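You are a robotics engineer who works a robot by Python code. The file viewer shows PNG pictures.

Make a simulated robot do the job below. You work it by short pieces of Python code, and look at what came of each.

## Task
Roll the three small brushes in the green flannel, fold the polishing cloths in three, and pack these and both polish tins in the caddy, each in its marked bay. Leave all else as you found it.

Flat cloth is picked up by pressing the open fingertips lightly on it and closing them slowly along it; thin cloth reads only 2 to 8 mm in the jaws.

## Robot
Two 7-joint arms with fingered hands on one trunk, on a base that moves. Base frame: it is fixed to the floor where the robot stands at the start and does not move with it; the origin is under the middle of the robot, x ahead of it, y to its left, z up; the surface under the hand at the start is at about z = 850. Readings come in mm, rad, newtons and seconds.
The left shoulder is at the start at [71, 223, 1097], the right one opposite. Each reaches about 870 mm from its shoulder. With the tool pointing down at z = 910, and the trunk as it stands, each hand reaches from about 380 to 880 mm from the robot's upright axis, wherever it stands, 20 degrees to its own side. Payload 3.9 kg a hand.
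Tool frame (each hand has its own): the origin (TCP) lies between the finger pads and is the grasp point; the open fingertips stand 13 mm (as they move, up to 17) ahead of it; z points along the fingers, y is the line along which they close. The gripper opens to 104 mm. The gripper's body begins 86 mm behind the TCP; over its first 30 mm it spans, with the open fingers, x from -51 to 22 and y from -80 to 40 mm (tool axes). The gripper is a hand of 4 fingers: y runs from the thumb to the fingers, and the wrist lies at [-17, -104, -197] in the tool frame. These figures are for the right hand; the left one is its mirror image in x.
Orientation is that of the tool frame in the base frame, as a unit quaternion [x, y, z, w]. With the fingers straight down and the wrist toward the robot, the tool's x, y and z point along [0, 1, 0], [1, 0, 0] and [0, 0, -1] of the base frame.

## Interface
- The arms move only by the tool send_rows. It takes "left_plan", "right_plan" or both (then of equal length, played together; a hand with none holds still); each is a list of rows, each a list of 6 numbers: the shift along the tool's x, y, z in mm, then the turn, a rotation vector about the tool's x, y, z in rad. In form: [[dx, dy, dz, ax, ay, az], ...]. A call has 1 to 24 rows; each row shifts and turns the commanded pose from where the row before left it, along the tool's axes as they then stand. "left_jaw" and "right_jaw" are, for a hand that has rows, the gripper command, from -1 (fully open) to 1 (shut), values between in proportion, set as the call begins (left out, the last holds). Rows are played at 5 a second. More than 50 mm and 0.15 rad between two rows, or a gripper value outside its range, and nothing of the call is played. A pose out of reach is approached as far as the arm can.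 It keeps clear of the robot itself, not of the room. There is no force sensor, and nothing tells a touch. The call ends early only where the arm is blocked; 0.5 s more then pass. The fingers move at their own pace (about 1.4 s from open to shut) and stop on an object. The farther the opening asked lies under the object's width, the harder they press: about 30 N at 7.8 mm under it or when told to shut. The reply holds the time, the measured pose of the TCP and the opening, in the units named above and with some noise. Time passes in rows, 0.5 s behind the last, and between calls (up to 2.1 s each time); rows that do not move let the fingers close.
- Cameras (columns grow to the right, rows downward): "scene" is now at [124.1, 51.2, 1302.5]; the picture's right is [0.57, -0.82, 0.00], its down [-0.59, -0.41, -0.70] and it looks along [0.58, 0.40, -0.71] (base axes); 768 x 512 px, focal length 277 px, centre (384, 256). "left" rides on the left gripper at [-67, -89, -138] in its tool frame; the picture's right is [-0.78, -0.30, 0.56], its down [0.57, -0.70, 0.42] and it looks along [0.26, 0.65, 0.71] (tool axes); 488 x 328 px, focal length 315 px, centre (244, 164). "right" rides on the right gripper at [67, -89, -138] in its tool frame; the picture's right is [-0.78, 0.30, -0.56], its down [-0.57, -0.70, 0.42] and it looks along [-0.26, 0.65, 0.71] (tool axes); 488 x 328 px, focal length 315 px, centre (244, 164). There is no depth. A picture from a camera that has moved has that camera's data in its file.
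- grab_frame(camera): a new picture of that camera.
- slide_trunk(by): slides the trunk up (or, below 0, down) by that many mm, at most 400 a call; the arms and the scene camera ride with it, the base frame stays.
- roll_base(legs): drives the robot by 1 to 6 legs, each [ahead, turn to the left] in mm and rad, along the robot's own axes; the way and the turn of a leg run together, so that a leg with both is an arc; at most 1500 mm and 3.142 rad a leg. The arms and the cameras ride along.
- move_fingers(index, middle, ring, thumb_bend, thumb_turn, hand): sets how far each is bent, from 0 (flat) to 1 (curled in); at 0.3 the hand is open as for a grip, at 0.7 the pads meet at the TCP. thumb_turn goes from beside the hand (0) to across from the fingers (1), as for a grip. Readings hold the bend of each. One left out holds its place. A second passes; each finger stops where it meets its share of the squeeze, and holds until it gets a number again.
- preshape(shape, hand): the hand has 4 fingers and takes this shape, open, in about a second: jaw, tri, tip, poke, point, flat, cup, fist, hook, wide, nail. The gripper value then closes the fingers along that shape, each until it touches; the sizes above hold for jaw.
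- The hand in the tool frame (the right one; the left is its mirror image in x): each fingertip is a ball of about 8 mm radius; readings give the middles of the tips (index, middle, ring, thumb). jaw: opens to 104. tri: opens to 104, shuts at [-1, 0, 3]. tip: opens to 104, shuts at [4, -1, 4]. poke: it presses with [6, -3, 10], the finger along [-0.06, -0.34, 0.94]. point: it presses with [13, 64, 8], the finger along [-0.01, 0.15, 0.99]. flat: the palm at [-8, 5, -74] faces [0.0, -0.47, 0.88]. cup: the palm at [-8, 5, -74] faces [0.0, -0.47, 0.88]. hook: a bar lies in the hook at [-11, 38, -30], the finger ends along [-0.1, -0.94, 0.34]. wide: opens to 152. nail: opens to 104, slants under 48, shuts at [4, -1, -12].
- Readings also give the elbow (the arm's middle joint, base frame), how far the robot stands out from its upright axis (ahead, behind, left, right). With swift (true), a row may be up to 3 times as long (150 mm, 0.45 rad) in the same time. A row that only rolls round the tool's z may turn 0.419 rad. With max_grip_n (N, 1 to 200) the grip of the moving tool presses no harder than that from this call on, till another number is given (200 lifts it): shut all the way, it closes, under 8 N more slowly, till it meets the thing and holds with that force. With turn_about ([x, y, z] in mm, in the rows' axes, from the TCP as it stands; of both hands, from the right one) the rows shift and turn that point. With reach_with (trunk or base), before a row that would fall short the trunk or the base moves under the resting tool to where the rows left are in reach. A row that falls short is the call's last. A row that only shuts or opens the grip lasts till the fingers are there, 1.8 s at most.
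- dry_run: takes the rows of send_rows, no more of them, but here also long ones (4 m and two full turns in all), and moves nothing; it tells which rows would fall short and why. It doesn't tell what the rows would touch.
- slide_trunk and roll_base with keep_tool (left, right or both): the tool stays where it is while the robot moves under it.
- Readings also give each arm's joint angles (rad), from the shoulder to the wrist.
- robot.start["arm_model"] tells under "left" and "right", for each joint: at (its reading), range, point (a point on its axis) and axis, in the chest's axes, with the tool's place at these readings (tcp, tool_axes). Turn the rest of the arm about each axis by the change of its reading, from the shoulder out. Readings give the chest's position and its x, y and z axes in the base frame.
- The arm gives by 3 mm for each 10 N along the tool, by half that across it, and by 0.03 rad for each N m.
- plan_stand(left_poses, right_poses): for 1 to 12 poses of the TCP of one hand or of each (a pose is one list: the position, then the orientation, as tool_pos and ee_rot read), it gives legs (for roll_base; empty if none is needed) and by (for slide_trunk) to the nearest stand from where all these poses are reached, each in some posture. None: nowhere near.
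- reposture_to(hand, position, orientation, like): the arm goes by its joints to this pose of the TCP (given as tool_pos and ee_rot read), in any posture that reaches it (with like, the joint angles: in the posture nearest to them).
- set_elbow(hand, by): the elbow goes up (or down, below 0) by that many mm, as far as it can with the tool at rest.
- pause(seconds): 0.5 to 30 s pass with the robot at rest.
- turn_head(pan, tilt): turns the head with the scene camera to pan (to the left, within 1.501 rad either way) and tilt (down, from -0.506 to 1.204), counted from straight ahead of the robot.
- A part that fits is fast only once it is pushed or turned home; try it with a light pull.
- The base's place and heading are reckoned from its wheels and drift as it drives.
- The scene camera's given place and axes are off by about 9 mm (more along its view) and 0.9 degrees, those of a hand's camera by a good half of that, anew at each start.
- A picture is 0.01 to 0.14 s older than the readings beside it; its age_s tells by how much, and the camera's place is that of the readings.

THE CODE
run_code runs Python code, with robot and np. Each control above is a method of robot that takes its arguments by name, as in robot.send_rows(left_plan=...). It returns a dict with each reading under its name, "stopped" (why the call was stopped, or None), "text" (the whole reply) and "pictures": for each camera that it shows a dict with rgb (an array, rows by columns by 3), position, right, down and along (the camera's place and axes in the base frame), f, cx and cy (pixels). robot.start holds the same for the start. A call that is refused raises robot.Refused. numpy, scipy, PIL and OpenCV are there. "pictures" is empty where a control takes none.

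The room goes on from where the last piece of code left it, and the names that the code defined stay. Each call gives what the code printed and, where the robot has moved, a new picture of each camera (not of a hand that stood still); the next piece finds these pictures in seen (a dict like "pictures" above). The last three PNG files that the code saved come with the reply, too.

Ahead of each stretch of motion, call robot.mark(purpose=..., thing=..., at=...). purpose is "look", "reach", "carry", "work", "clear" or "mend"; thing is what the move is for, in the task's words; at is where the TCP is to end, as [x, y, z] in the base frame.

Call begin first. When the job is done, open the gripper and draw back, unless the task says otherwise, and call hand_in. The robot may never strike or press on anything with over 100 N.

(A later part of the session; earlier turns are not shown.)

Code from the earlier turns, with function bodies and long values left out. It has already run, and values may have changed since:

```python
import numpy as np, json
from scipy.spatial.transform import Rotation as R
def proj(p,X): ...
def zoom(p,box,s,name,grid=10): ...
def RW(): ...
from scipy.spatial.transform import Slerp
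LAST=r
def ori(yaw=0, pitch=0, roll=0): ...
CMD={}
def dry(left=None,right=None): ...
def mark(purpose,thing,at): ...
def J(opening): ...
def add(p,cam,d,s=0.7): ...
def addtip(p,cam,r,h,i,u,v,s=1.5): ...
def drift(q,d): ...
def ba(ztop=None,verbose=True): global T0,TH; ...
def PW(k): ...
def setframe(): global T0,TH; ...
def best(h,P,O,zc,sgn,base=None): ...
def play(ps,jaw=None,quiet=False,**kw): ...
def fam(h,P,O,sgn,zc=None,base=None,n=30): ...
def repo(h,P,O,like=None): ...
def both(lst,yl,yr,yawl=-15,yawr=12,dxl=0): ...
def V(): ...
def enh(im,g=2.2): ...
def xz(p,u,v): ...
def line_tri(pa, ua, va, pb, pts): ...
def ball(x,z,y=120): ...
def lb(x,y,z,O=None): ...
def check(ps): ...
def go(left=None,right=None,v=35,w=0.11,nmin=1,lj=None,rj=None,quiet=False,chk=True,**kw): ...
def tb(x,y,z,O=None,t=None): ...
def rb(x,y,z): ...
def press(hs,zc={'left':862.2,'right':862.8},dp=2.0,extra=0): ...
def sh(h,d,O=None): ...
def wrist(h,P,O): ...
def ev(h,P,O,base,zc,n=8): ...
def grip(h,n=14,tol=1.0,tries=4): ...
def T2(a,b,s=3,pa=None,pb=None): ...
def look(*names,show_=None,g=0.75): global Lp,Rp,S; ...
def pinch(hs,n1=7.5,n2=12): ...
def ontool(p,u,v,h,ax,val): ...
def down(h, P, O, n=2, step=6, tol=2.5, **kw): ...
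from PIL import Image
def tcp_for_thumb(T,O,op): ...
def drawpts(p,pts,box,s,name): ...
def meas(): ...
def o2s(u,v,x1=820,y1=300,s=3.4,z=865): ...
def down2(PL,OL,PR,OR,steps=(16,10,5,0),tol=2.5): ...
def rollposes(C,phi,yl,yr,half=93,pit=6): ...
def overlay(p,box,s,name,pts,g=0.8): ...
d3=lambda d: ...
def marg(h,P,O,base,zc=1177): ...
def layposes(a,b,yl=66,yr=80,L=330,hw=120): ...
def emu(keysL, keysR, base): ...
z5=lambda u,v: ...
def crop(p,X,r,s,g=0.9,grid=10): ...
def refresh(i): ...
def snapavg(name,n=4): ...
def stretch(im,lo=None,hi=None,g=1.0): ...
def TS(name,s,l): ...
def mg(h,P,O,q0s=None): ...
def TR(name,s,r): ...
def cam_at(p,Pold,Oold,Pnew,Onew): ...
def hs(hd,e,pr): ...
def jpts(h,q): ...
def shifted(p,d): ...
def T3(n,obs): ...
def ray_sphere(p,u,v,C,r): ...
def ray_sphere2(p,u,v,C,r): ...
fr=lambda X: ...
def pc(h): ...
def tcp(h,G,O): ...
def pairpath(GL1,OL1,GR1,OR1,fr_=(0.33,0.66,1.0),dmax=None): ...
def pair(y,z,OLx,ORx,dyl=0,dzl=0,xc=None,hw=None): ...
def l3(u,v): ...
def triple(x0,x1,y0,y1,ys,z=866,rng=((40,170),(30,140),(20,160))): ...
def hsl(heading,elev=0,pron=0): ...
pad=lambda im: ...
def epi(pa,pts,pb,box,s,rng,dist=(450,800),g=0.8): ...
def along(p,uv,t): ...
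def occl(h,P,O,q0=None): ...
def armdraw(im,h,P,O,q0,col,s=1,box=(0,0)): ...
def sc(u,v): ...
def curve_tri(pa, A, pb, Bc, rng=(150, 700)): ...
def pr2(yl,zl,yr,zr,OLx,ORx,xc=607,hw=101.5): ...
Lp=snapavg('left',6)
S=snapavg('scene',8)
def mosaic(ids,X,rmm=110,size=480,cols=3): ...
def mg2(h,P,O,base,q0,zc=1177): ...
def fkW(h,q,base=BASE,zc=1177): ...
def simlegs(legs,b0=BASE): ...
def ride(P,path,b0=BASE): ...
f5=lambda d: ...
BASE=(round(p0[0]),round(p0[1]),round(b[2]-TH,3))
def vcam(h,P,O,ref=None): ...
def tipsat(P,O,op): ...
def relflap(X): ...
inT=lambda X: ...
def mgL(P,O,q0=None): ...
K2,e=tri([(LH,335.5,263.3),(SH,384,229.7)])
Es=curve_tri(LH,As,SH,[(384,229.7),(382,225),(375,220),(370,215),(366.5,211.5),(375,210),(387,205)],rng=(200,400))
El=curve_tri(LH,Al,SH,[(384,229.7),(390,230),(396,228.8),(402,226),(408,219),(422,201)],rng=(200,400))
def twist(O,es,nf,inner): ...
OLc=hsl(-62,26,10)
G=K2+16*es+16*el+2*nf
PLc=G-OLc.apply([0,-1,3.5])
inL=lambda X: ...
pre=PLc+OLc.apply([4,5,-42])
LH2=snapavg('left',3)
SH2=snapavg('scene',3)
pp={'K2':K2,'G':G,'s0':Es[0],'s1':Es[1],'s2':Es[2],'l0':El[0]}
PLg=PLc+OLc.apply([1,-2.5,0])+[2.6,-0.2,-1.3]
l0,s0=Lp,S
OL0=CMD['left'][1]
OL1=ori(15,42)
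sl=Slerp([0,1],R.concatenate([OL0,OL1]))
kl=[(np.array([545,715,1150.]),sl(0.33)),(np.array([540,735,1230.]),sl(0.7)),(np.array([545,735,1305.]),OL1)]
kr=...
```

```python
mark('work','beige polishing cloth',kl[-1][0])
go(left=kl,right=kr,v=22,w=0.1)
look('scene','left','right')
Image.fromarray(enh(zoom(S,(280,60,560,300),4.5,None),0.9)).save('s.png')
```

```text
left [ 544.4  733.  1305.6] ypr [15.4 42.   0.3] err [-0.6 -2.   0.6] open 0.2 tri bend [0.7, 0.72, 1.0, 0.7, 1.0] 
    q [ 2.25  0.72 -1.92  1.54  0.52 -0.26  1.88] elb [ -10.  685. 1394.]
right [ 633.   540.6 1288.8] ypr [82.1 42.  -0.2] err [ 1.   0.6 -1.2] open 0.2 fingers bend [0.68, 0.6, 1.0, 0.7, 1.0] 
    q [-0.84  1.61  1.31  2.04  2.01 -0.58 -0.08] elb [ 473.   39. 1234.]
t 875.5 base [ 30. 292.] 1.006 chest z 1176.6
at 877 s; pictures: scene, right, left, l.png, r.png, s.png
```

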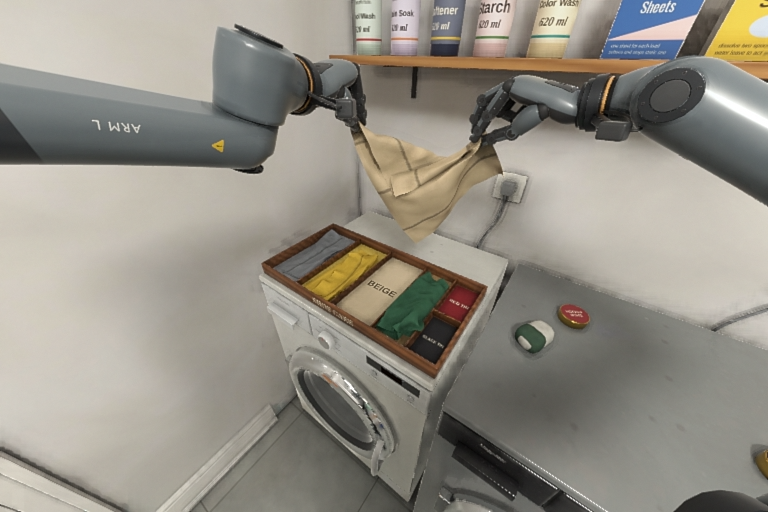

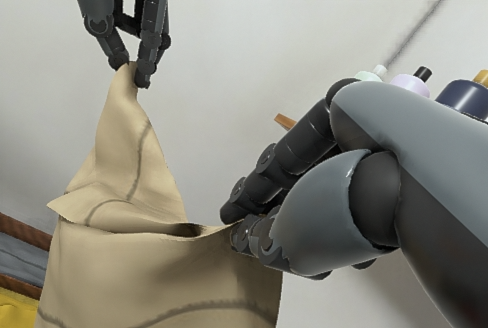

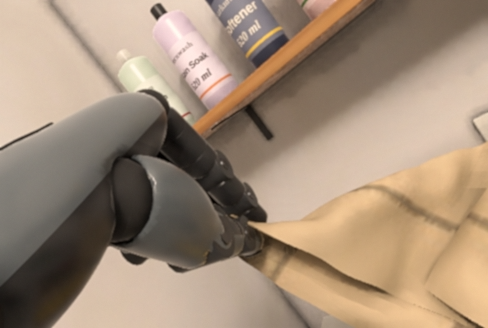

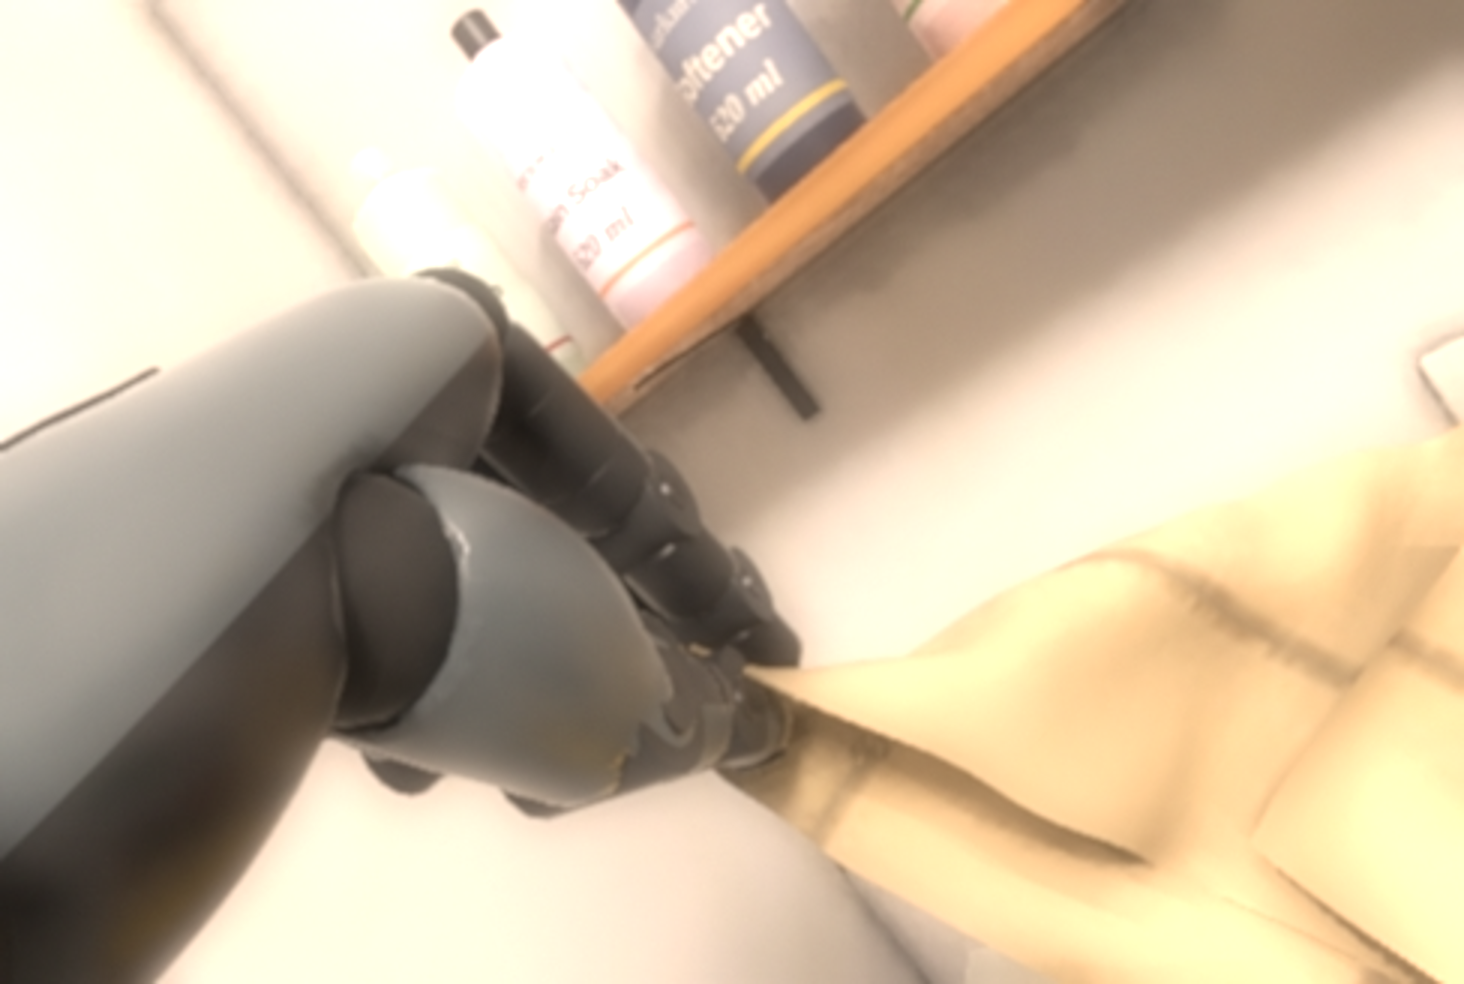

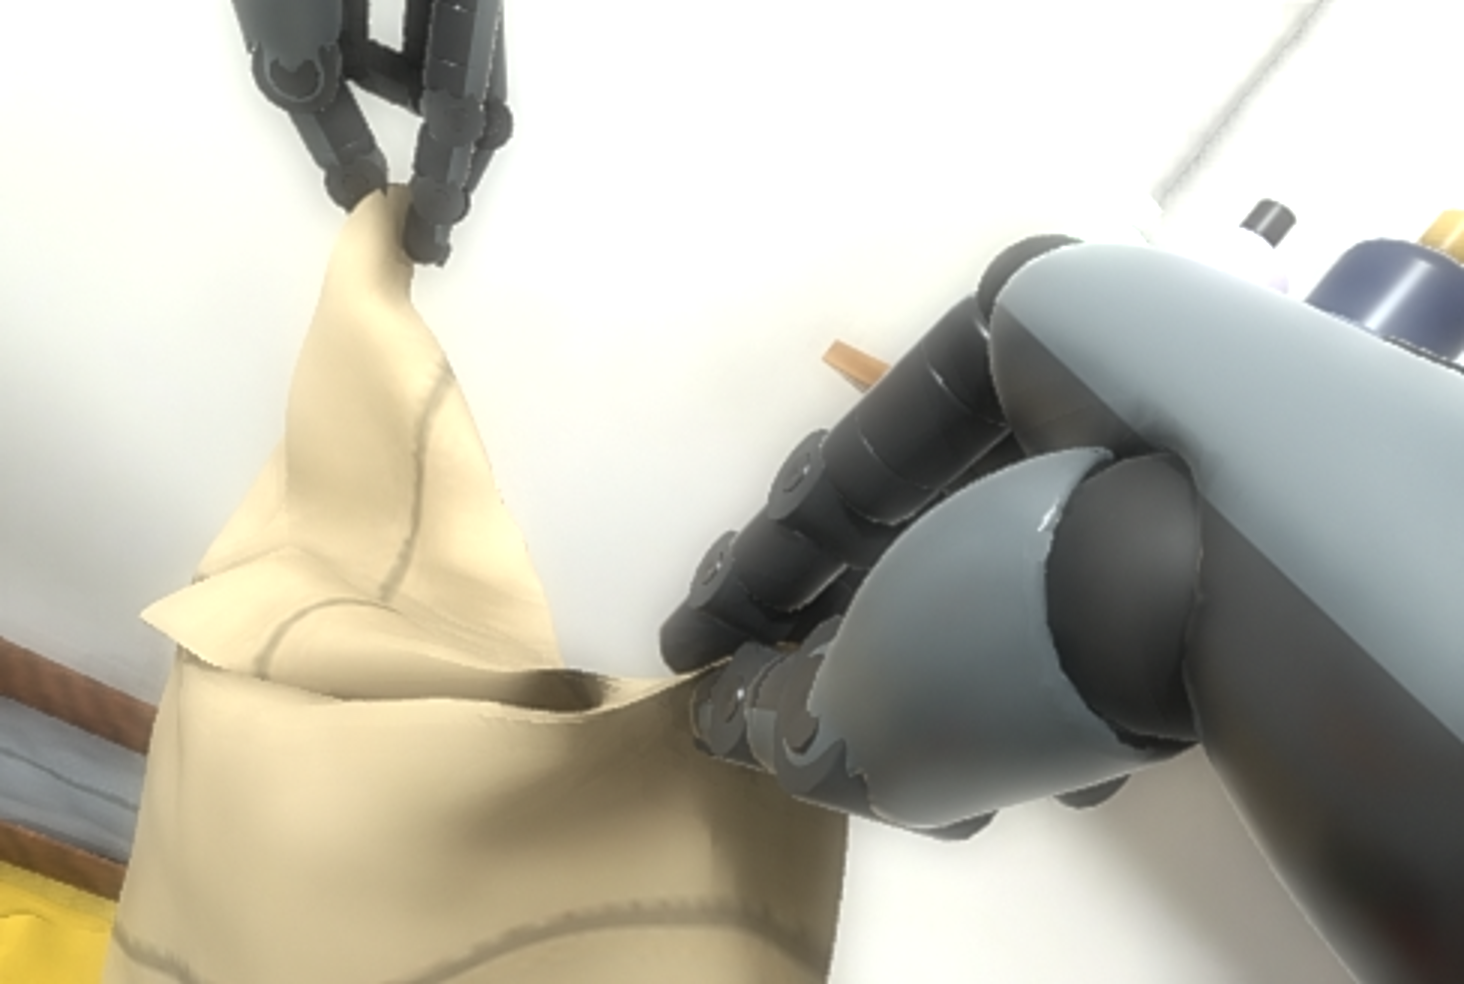

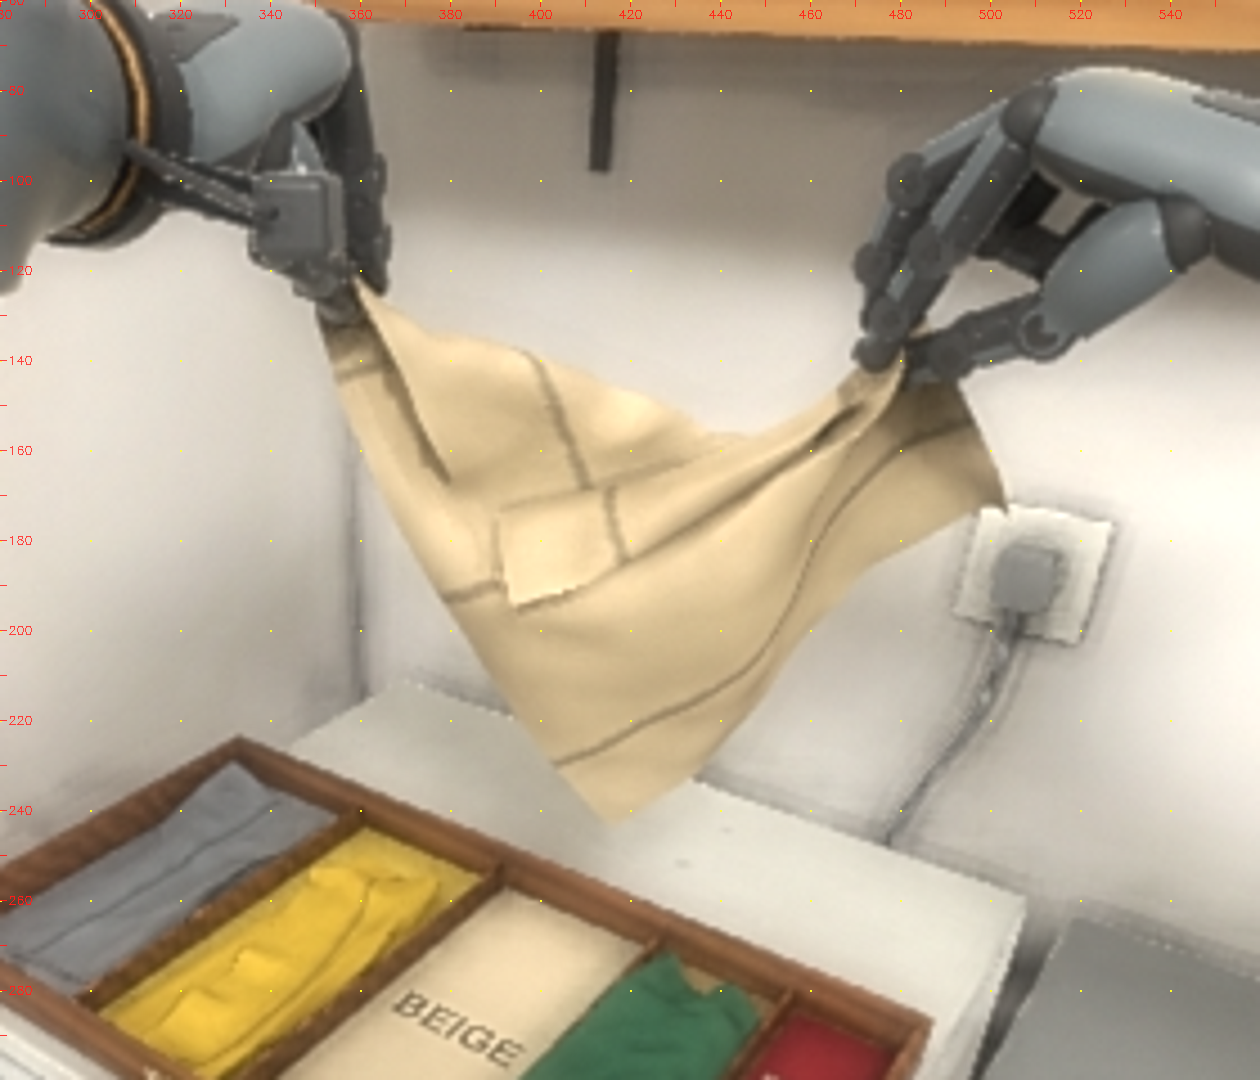

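```python
P0,O0=CMD['right']; Oh=hs(116,6,12); Ph=np.array([555,715,1090.])-175*Oh.apply([0,0,1]); print(Ph.round(),(Ph+Oh.apply([-17,-104,-197])).round())
mark('reach','beige polishing cloth',Ph)
go(right=[(P0,O0)],rj=J(34),quiet=True)
sl=Slerp([0,1],R.concatenate([O0,Oh]))
go(right=[(P0+[6,-22,-12],sl(0.1)),(np.array([645,520,1180.]),sl(0.6)),(Ph,Oh)],v=26,w=0.12)
```

```text
[ 631.  559. 1072.] [ 627.  343. 1013.]
left [ 543.2  735.1 1305.2] ypr [15.4 42.1  0.1] err [-1.8  0.1  0.2] open 0.2 tri bend [0.7, 0.72, 1.0, 0.7, 1.0] 
    q [ 2.25  0.72 -1.92  1.54  0.52 -0.26  1.88] elb [ -10.  685. 1394.]
right [ 628.8  557.3 1070.3] ypr [142.1 116.6  76.8] err [-2.5 -1.3 -1.4] open 33.5 tri bend [0.57, 0.57, 0.95, 0.57, 1.0] 
    q [-0.32  0.84  0.39  2.03  2.38 -0.35  0.13] elb [413.  63. 998.]
t 881.9 base [ 30. 292.] 1.006 chest z 1176.7
at 882 s; pictures: scene, right
```

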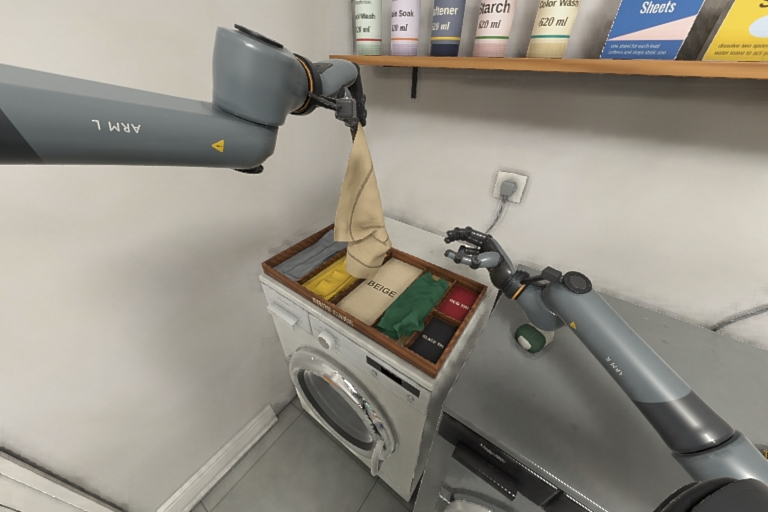

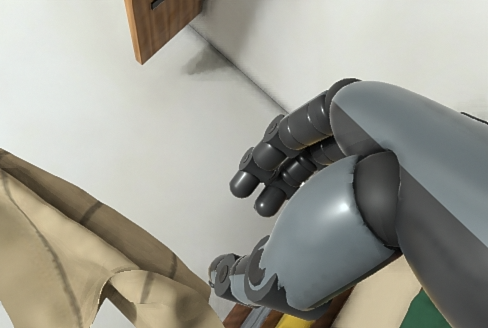

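```python
SH=snapavg('scene',6); RH=snapavg('right',4); look('right')
Image.fromarray(stretch(zoom(SH,(300,100,460,310),5.5,None,grid=5),30,235,1.0)).save('s.png')
```

```text
at 886 s; pictures: r.png, s.png
```

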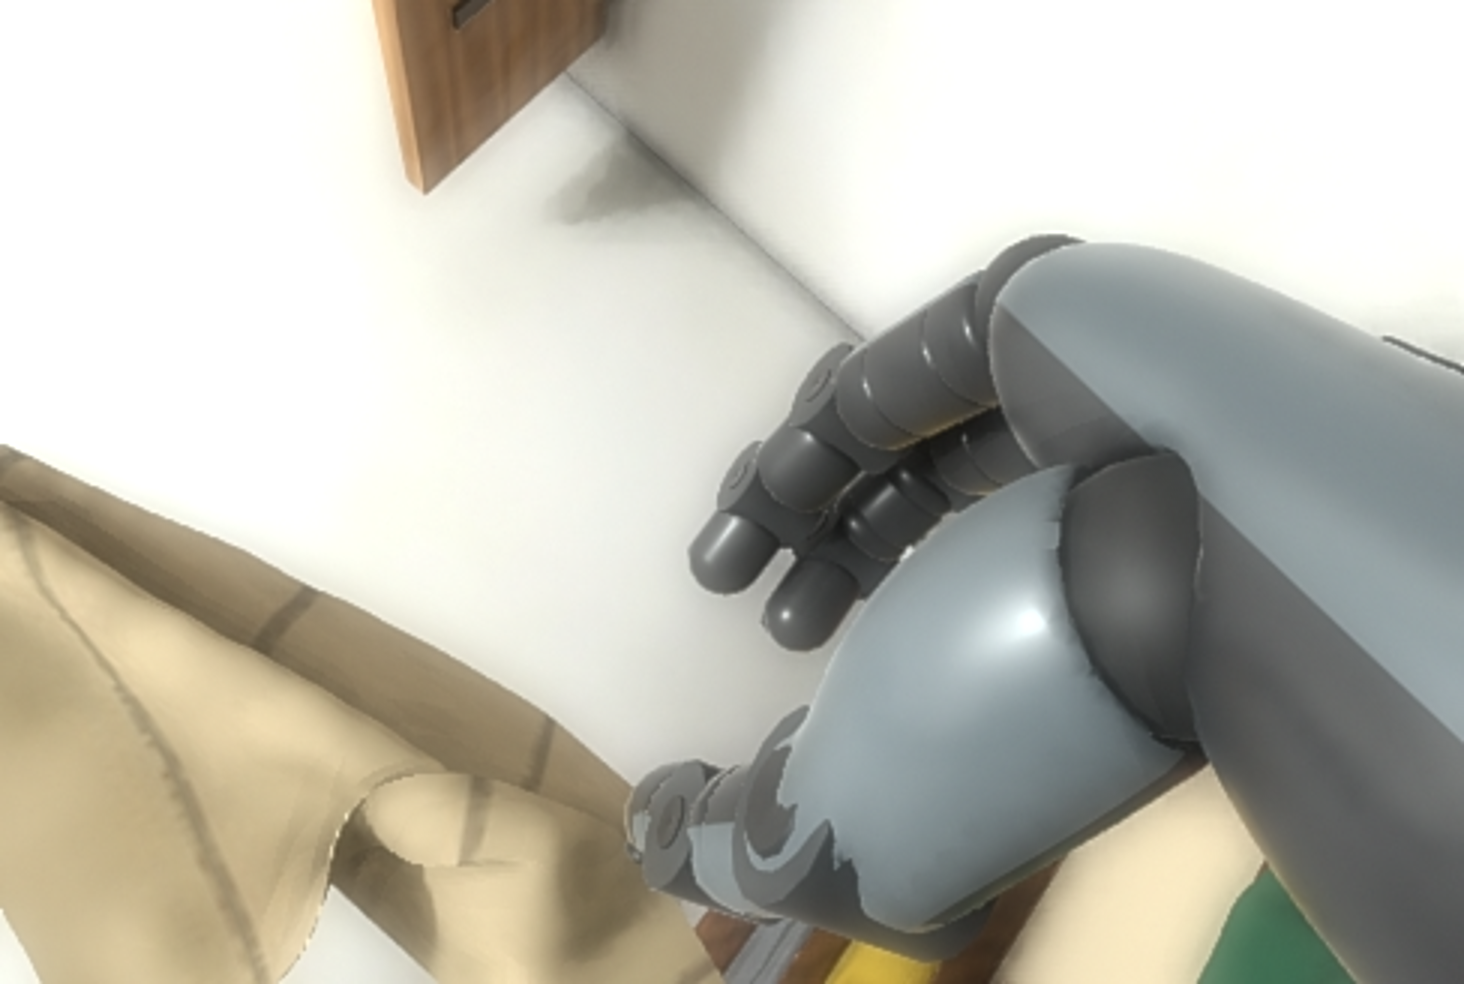

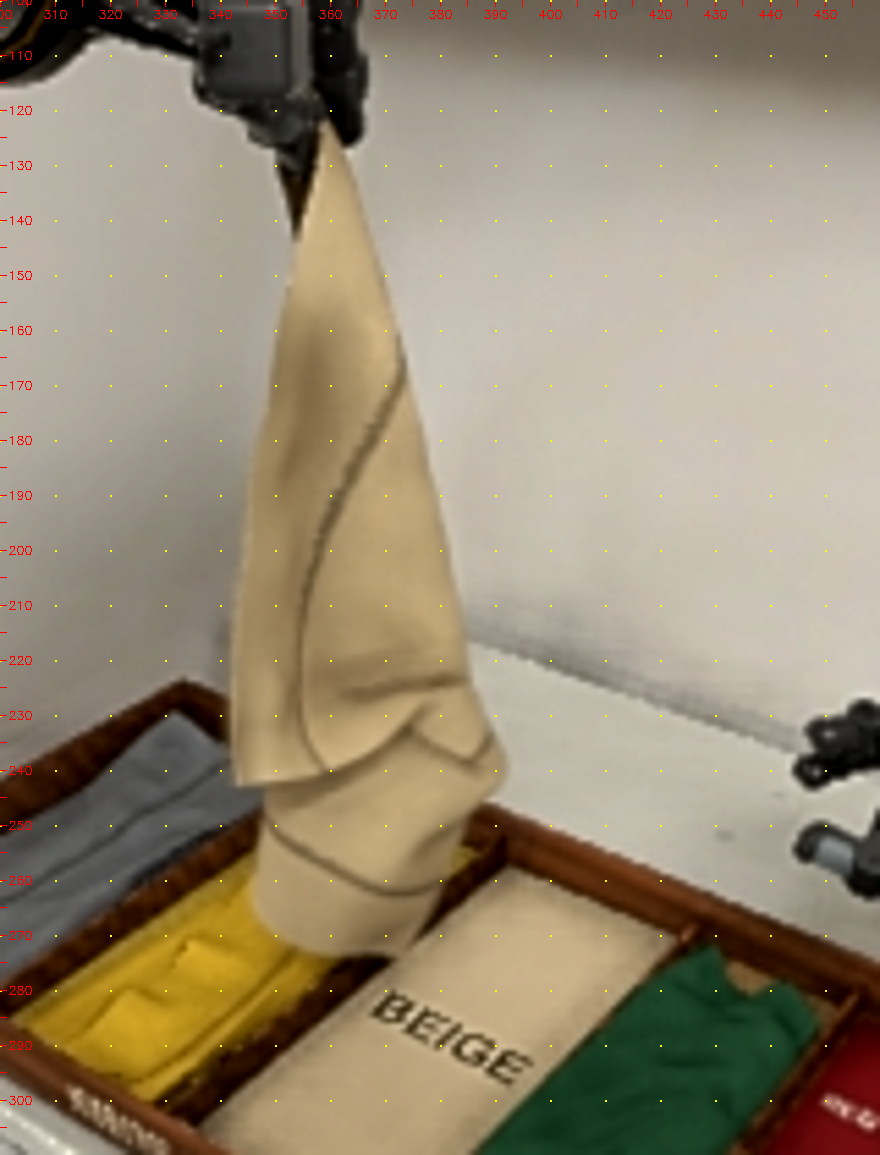

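```python
LH=snapavg('left',4); look('left')
A=[(0.5,303),(14,327),(90,327),(60,262),(108,300),(117,268)]
Image.fromarray(epi(RH,A,SH,(325,170,405,280),10,(60,235),dist=(230,400),g=1.0)).save('s.png')
print(RH['position'].round(),LH['position'].round())
pinL=pc('left')
for t in range(540,640,10):
    X=along(SH,(343,242.5),t); print(t,X.round(),round(np.linalg.norm(X-pinL)),proj(LH,X).round(),proj(RH,X).round())
```

```text
[ 605.  386. 1105.] [ 401.  623. 1350.]
540 [ 460.  712. 1108.] 212 [521. 726.] [ 46. 358.]
550 [ 466.  718. 1103.] 214 [506. 700.] [ 59. 353.]
560 [ 472.  724. 1097.] 217 [492. 677.] [ 71. 348.]
570 [ 478.  730. 1092.] 220 [480. 657.] [ 82. 343.]
580 [ 484.  736. 1086.] 223 [469. 639.] [ 93. 339.]
590 [ 490.  742. 1081.] 227 [459. 623.] [103. 335.]
600 [ 496.  748. 1076.] 231 [450. 609.] [113. 331.]
610 [ 502.  754. 1070.] 235 [443. 596.] [122. 327.]
620 [ 508.  760. 1065.] 240 [436. 584.] [131. 323.]
630 [ 514.  766. 1059.] 245 [429. 574.] [140. 320.]
at 886 s; pictures: l.png, s.png
```

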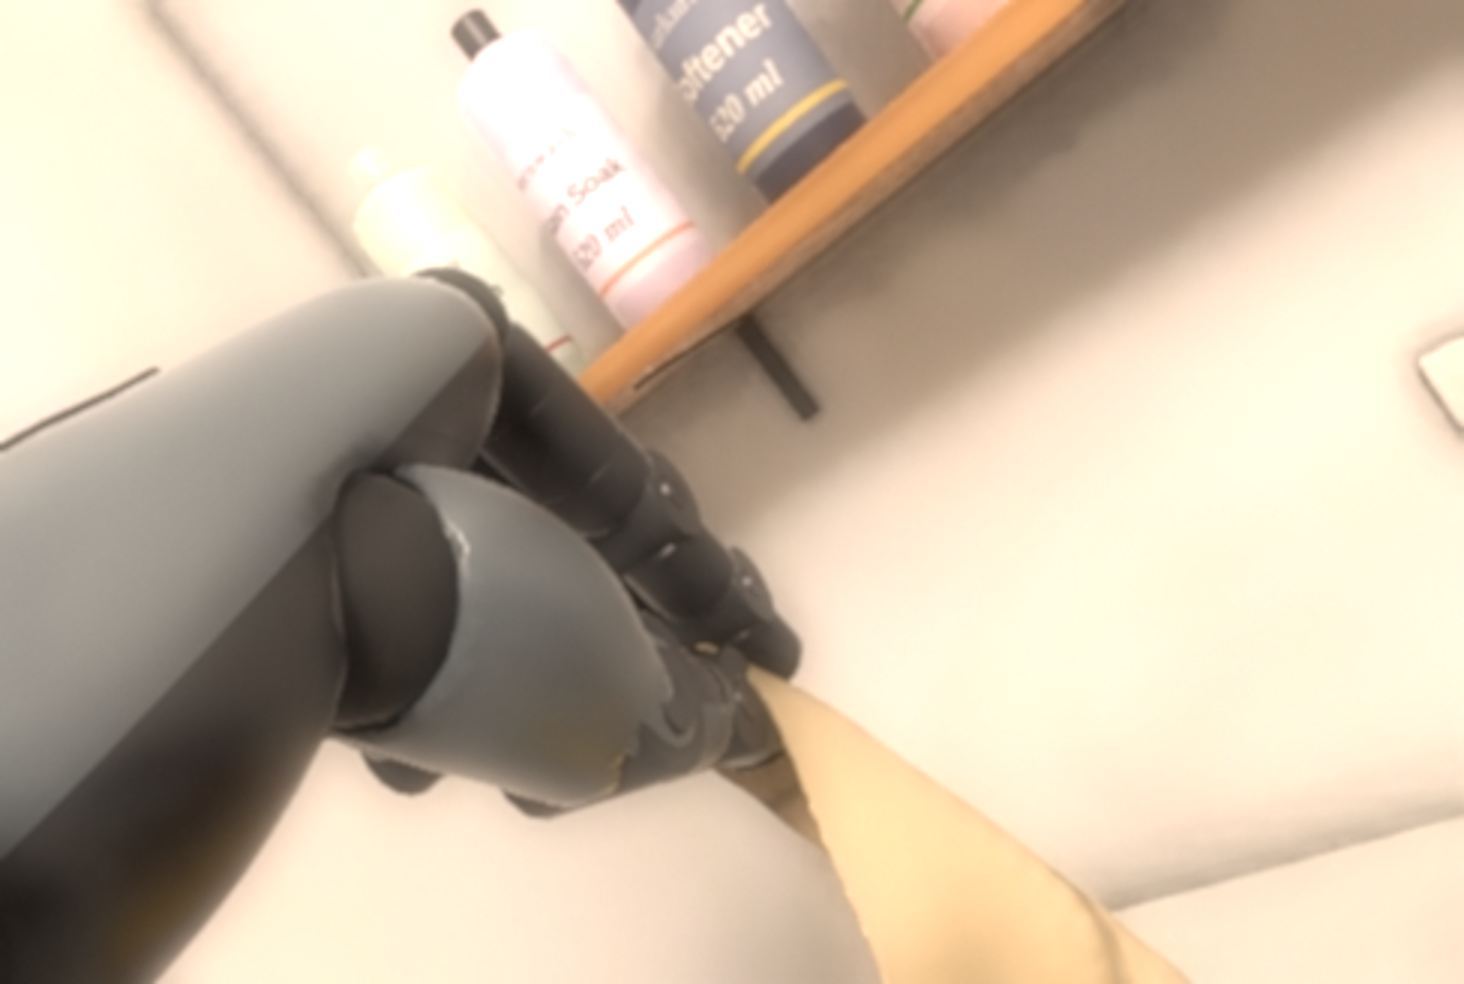

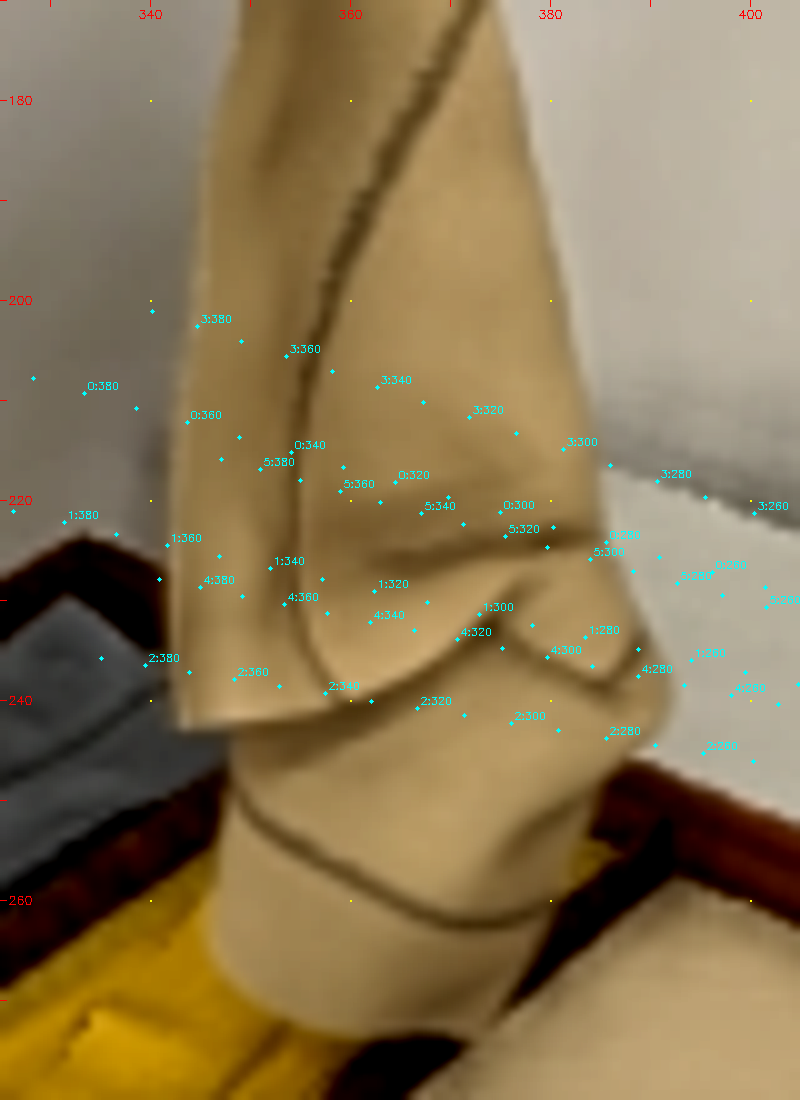

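```python
Xs=[along(RH,a,t) for a,t in zip(A,(362,360,339,357,320,308))]; print(np.round(Xs))
stE=Xs[2]
tt=np.arange(520,600); K1s=np.array([along(SH,(343,242.5),t) for t in tt]); d=(Xs[1]-Xs[0])/np.linalg.norm(Xs[1]-Xs[0])
off=np.linalg.norm(np.cross(K1s-Xs[1],d),axis=1); K1=K1s[off.argmin()]; print(K1.round(),off.min(),np.linalg.norm(K1-stE),np.linalg.norm(K1-pinL))
es=Xs[0]-K1; es/=np.linalg.norm(es); el=stE-K1; el/=np.linalg.norm(el); nf=np.cross(es,el); nf/=np.linalg.norm(nf); print(es.round(2),el.round(2),nf.round(2))
qL=LAST['left_joint angles']; qR=LAST['right_joint angles']
for yaw,Pl in ((62,(540,820,1290)),(72,(525,825,1290)),(82,(505,830,1290)),(90,(490,830,1290))):
    Rz=R.from_euler('z',yaw-15,degrees=True); K=np.array(Pl)+Rz.apply(K1-CMD['left'][0]); 
    print(yaw,mg2('left',Pl,ori(yaw,42),BASE,qL),K.round())
    for hd in (75,90,105):
        O=hs(hd,6,12); print('    ',hd,twist(O,Rz.apply(es),Rz.apply(nf),1),mg2('right',K,O,BASE,qR),mg2('right',K-60*O.apply([0,0,1]),O,BASE,qR))
```

```text
[[ 469.  716. 1168.]
 [ 462.  714. 1146.]
 [ 499.  708. 1097.]
 [ 518.  729. 1158.]
 [ 527.  696. 1100.]
 [ 552.  690. 1113.]]
[ 456.  708. 1112.] 5.028476666650893 46.01632301754979 210.99897296234872
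[0.23 0.13 0.96] [ 0.94 -0.   -0.33] [-0.04  0.99 -0.12]
62 [(np.float64(0.43), [2.4, 0.3, -2.1, 1.3, 1.2, -1.0, 1.9], [79.0, 598.0, 1400.0])] [ 499.  736. 1097.]
     75 (25, 24) [(np.float64(0.3), [0.4, 0.7, -0.5, 2.2, 2.4, 1.3, -0.5], [471.0, 251.0, 979.0])] [(np.float64(0.11), [0.2, 0.8, -0.5, 2.4, 2.3, 1.3, -0.5], [460.0, 195.0, 973.0])]
     90 (39, 27) [(np.float64(0.28), [0.3, 0.9, -0.5, 2.2, 2.5, 1.0, -0.3], [497.0, 209.0, 1014.0])] [(np.float64(0.12), [0.1, 1.0, -0.3, 2.4, 2.5, 0.9, -0.3], [484.0, 145.0, 1019.0])]
     105 (54, 30) [(np.float64(0.26), [0.3, 1.1, -0.4, 2.2, 2.6, 0.7, -0.1], [515.0, 181.0, 1053.0])] [(np.float64(0.21), [0.0, 1.2, -0.2, 2.3, 2.5, 0.6, -0.0], [498.0, 120.0, 1061.0])]
72 [(np.float64(0.43), [2.4, 0.2, -2.1, 1.2, 1.3, -1.1, 1.8], [96.0, 585.0, 1391.0])] [ 499.  735. 1097.]
     75 (15, 22) [(np.float64(0.3), [0.4, 0.7, -0.5, 2.2, 2.4, 1.3, -0.5], [471.0, 250.0, 979.0])] [(np.float64(0.11), [0.2, 0.8, -0.5, 2.4, 2.3, 1.3, -0.5], [460.0, 194.0, 973.0])]
     90 (29, 25) [(np.float64(0.28), [0.3, 0.9, -0.5, 2.2, 2.5, 1.0, -0.3], [497.0, 208.0, 1014.0])] [(np.float64(0.12), [0.1, 1.0, -0.3, 2.4, 2.5, 0.9, -0.3], [484.0, 144.0, 1019.0])]
     105 (44, 28) [(np.float64(0.26), [0.3, 1.1, -0.4, 2.2, 2.6, 0.7, -0.1], [515.0, 180.0, 1053.0])] [(np.float64(0.21), [0.0, 1.2, -0.2, 2.3, 2.5, 0.6, -0.0], [497.0, 119.0, 1061.0])]
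82 [(np.float64(0.42), [2.4, 0.1, -2.1, 1.1, 1.4, -1.3, 1.8], [110.0, 574.0, 1380.0])] [ 495.  737. 1097.]
     75 (6, 21) [(np.float64(0.3), [0.4, 0.7, -0.6, 2.2, 2.4, 1.3, -0.5], [470.0, 253.0, 978.0])] [(np.float64(0.11), [0.2, 0.8, -0.5, 2.4, 2.3, 1.3, -0.5], [459.0, 197.0, 971.0])]
     90 (20, 23) [(np.float64(0.28), [0.3, 0.9, -0.5, 2.2, 2.5, 1.0, -0.3], [496.0, 211.0, 1012.0])] [(np.float64(0.11), [0.1, 1.0, -0.3, 2.4, 2.5, 1.0, -0.3], [484.0, 147.0, 1017.0])]
     105 (34, 26) [(np.float64(0.26), [0.3, 1.1, -0.4, 2.2, 2.6, 0.7, -0.1], [515.0, 183.0, 1051.0])] [(np.float64(0.21), [0.0, 1.2, -0.2, 2.3, 2.5, 0.6, -0.0], [498.0, 121.0, 1060.0])]
90 [(np.float64(0.4), [2.4, 0.1, -2.2, 1.0, 1.4, -1.4, 1.8], [125.0, 565.0, 1366.0])] [ 493.  737. 1097.]
     75 (6, 19) [(np.float64(0.3), [0.4, 0.7, -0.6, 2.2, 2.4, 1.3, -0.5], [469.0, 253.0, 977.0])] [(np.float64(0.11), [0.2, 0.8, -0.5, 2.4, 2.3, 1.3, -0.5], [458.0, 197.0, 970.0])]
     90 (12, 22) [(np.float64(0.27), [0.3, 0.9, -0.5, 2.2, 2.5, 1.0, -0.3], [496.0, 211.0, 1012.0])] [(np.float64(0.11), [0.1, 1.0, -0.3, 2.4, 2.5, 1.0, -0.3], [483.0, 147.0, 1016.0])]
     105 (26, 24) [(np.float64(0.26), [0.3, 1.1, -0.4, 2.2, 2.6, 0.7, -0.1], [515.0, 183.0, 1051.0])] [(np.float64(0.2), [0.0, 1.2, -0.2, 2.3, 2.5, 0.6, -0.0], [498.0, 121.0, 1059.0])]
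at 886 s; pictures: none, as the robot has not moved
```

```python
Pl=np.array([528,825,1292.]); OLh=ori(75,42); Rz=R.from_euler('z',60,degrees=True); Kp=Pl+Rz.apply(K1-CMD['left'][0])
ORc=hs(86,-6,12); Pr=Kp+[0,0,12]-105*ORc.apply([0,0,1]); print(Kp.round(),Pr.round())
mark('reach','beige polishing cloth',Kp)
P0,O0=CMD['right']; sl=Slerp([0,1],R.concatenate([O0,ORc]))
go(left=[((CMD['left'][0]+Pl)/2,ori(45,42)),(Pl,OLh)],right=[(np.array([565,580,1100.]),sl(0.5)),(Pr,ORc)],v=16,w=0.075,rj=J(28))
```

```text
[ 507.  734. 1099.] [ 499.  630. 1122.]
left [ 526.6  824.9 1292.7] ypr [75.3 41.9  0. ] err [-1.4 -0.1  0.7] open 0.2 tri bend [0.69, 0.72, 1.0, 0.7, 1.0] 
    q [ 2.02  0.23 -1.52  1.04  0.69 -1.49  1.6 ] elb [ 111.  653. 1309.]
right [ 499.8  631.4 1122.1] ypr [59.6 63.  76.5] err [0.5 1.5 0.3] open 27.8 tri bend [0.6, 0.59, 0.95, 0.6, 1.0] 
    q [-0.18 -0.08 -0.28  2.43 -0.53 -0.7   1.62] elb [220. 227. 888.]
t 891.0 base [ 30. 292.] 1.006 chest z 1177.1
at 891 s; pictures: scene, right, left
```

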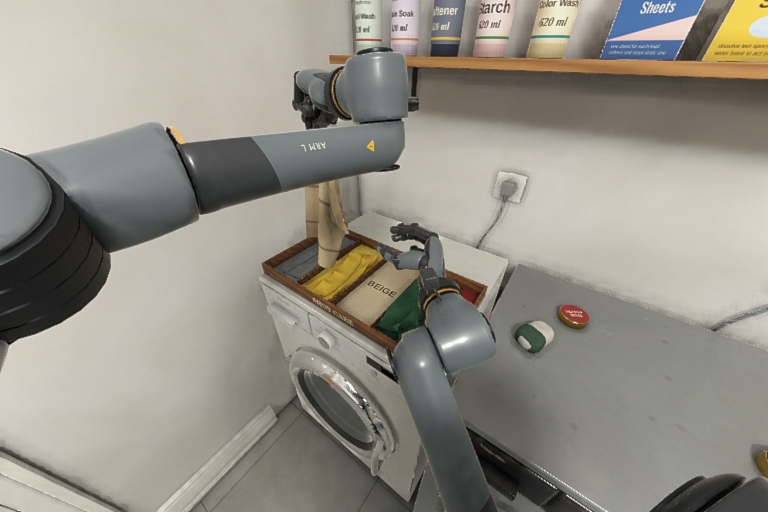

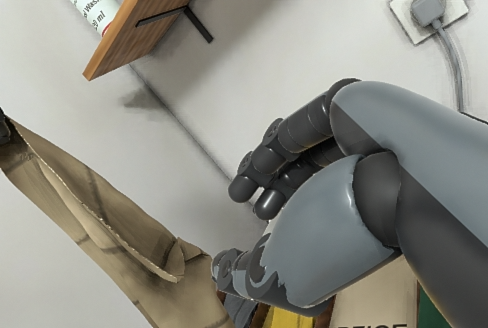

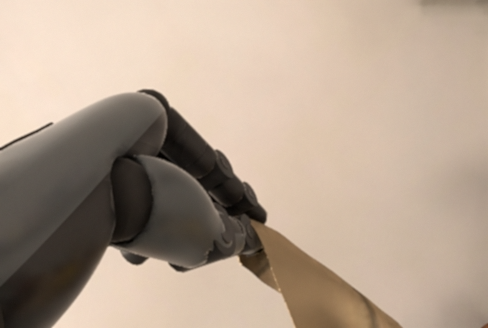

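```python
SH=snapavg('scene',6); RH=snapavg('right',4); look('right')
Image.fromarray(stretch(zoom(SH,(270,100,430,310),5.5,None,grid=5),30,235,1.0)).save('s.png')
```

```text
at 894 s; pictures: r.png, s.png
```

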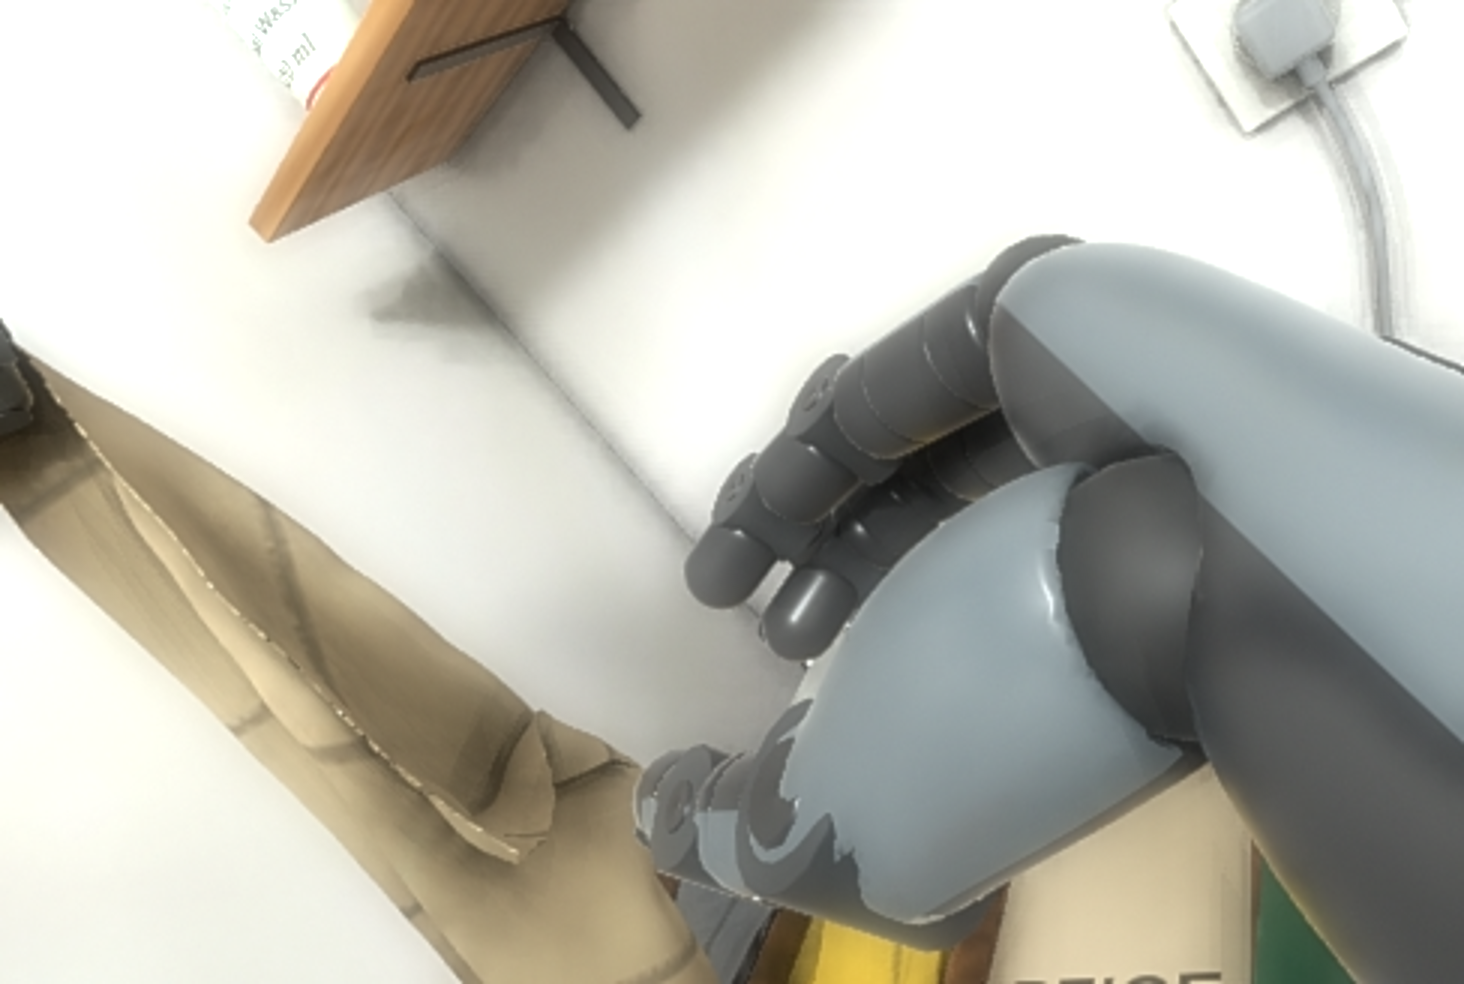

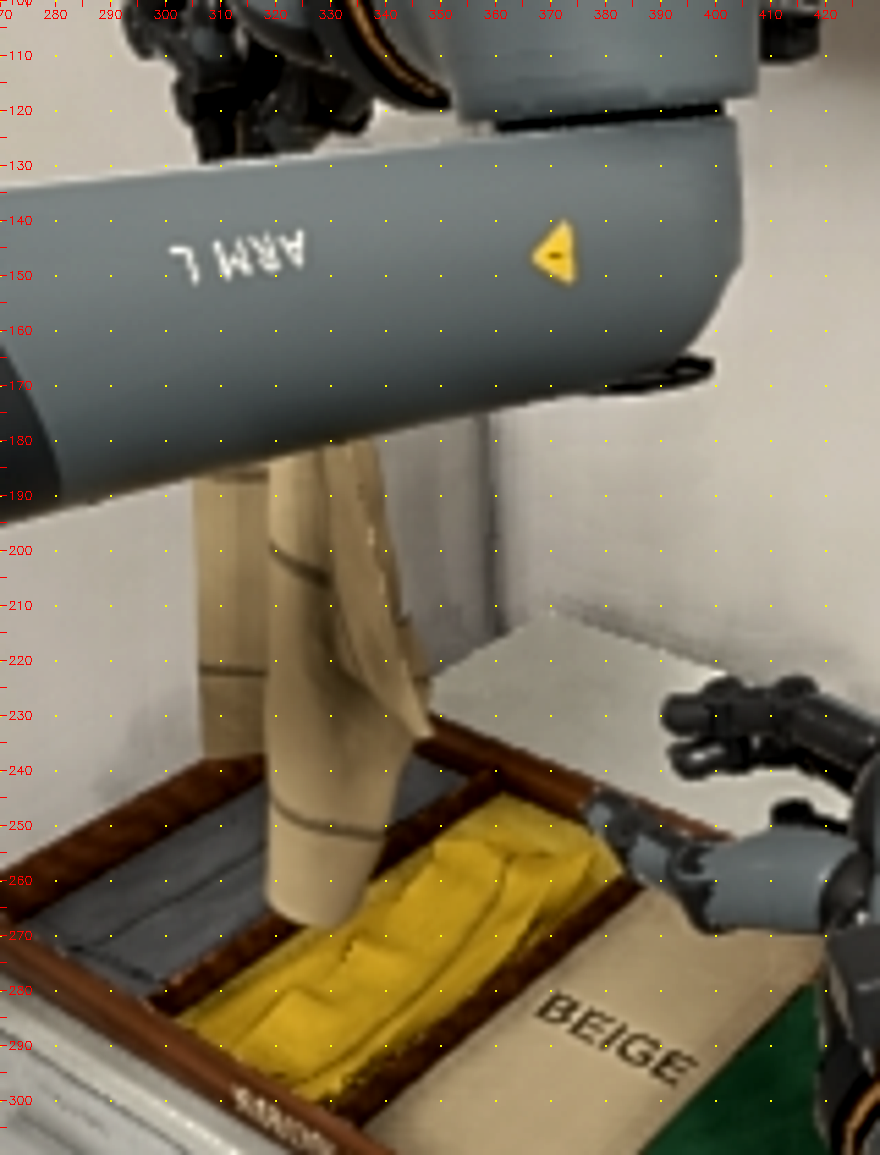

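```python
Image.fromarray(stretch(zoom(RH,(90,200,240,328),8,None,grid=5),40,200,1.0)).save('r.png')
A=[(172.5,286.7),(158,275),(143,264),(120,245),(98,221),(182,279),(184,265),(180,238)]
Image.fromarray(np.hstack([stretch(zoom(SH,(315,175,365,255),13,None,grid=5),50,200,1.0),epi(RH,A,SH,(315,175,365,255),13,(50,200),dist=(260,380),g=1.0)])).save('s.png')
```

```text
at 894 s; pictures: r.png, s.png
```

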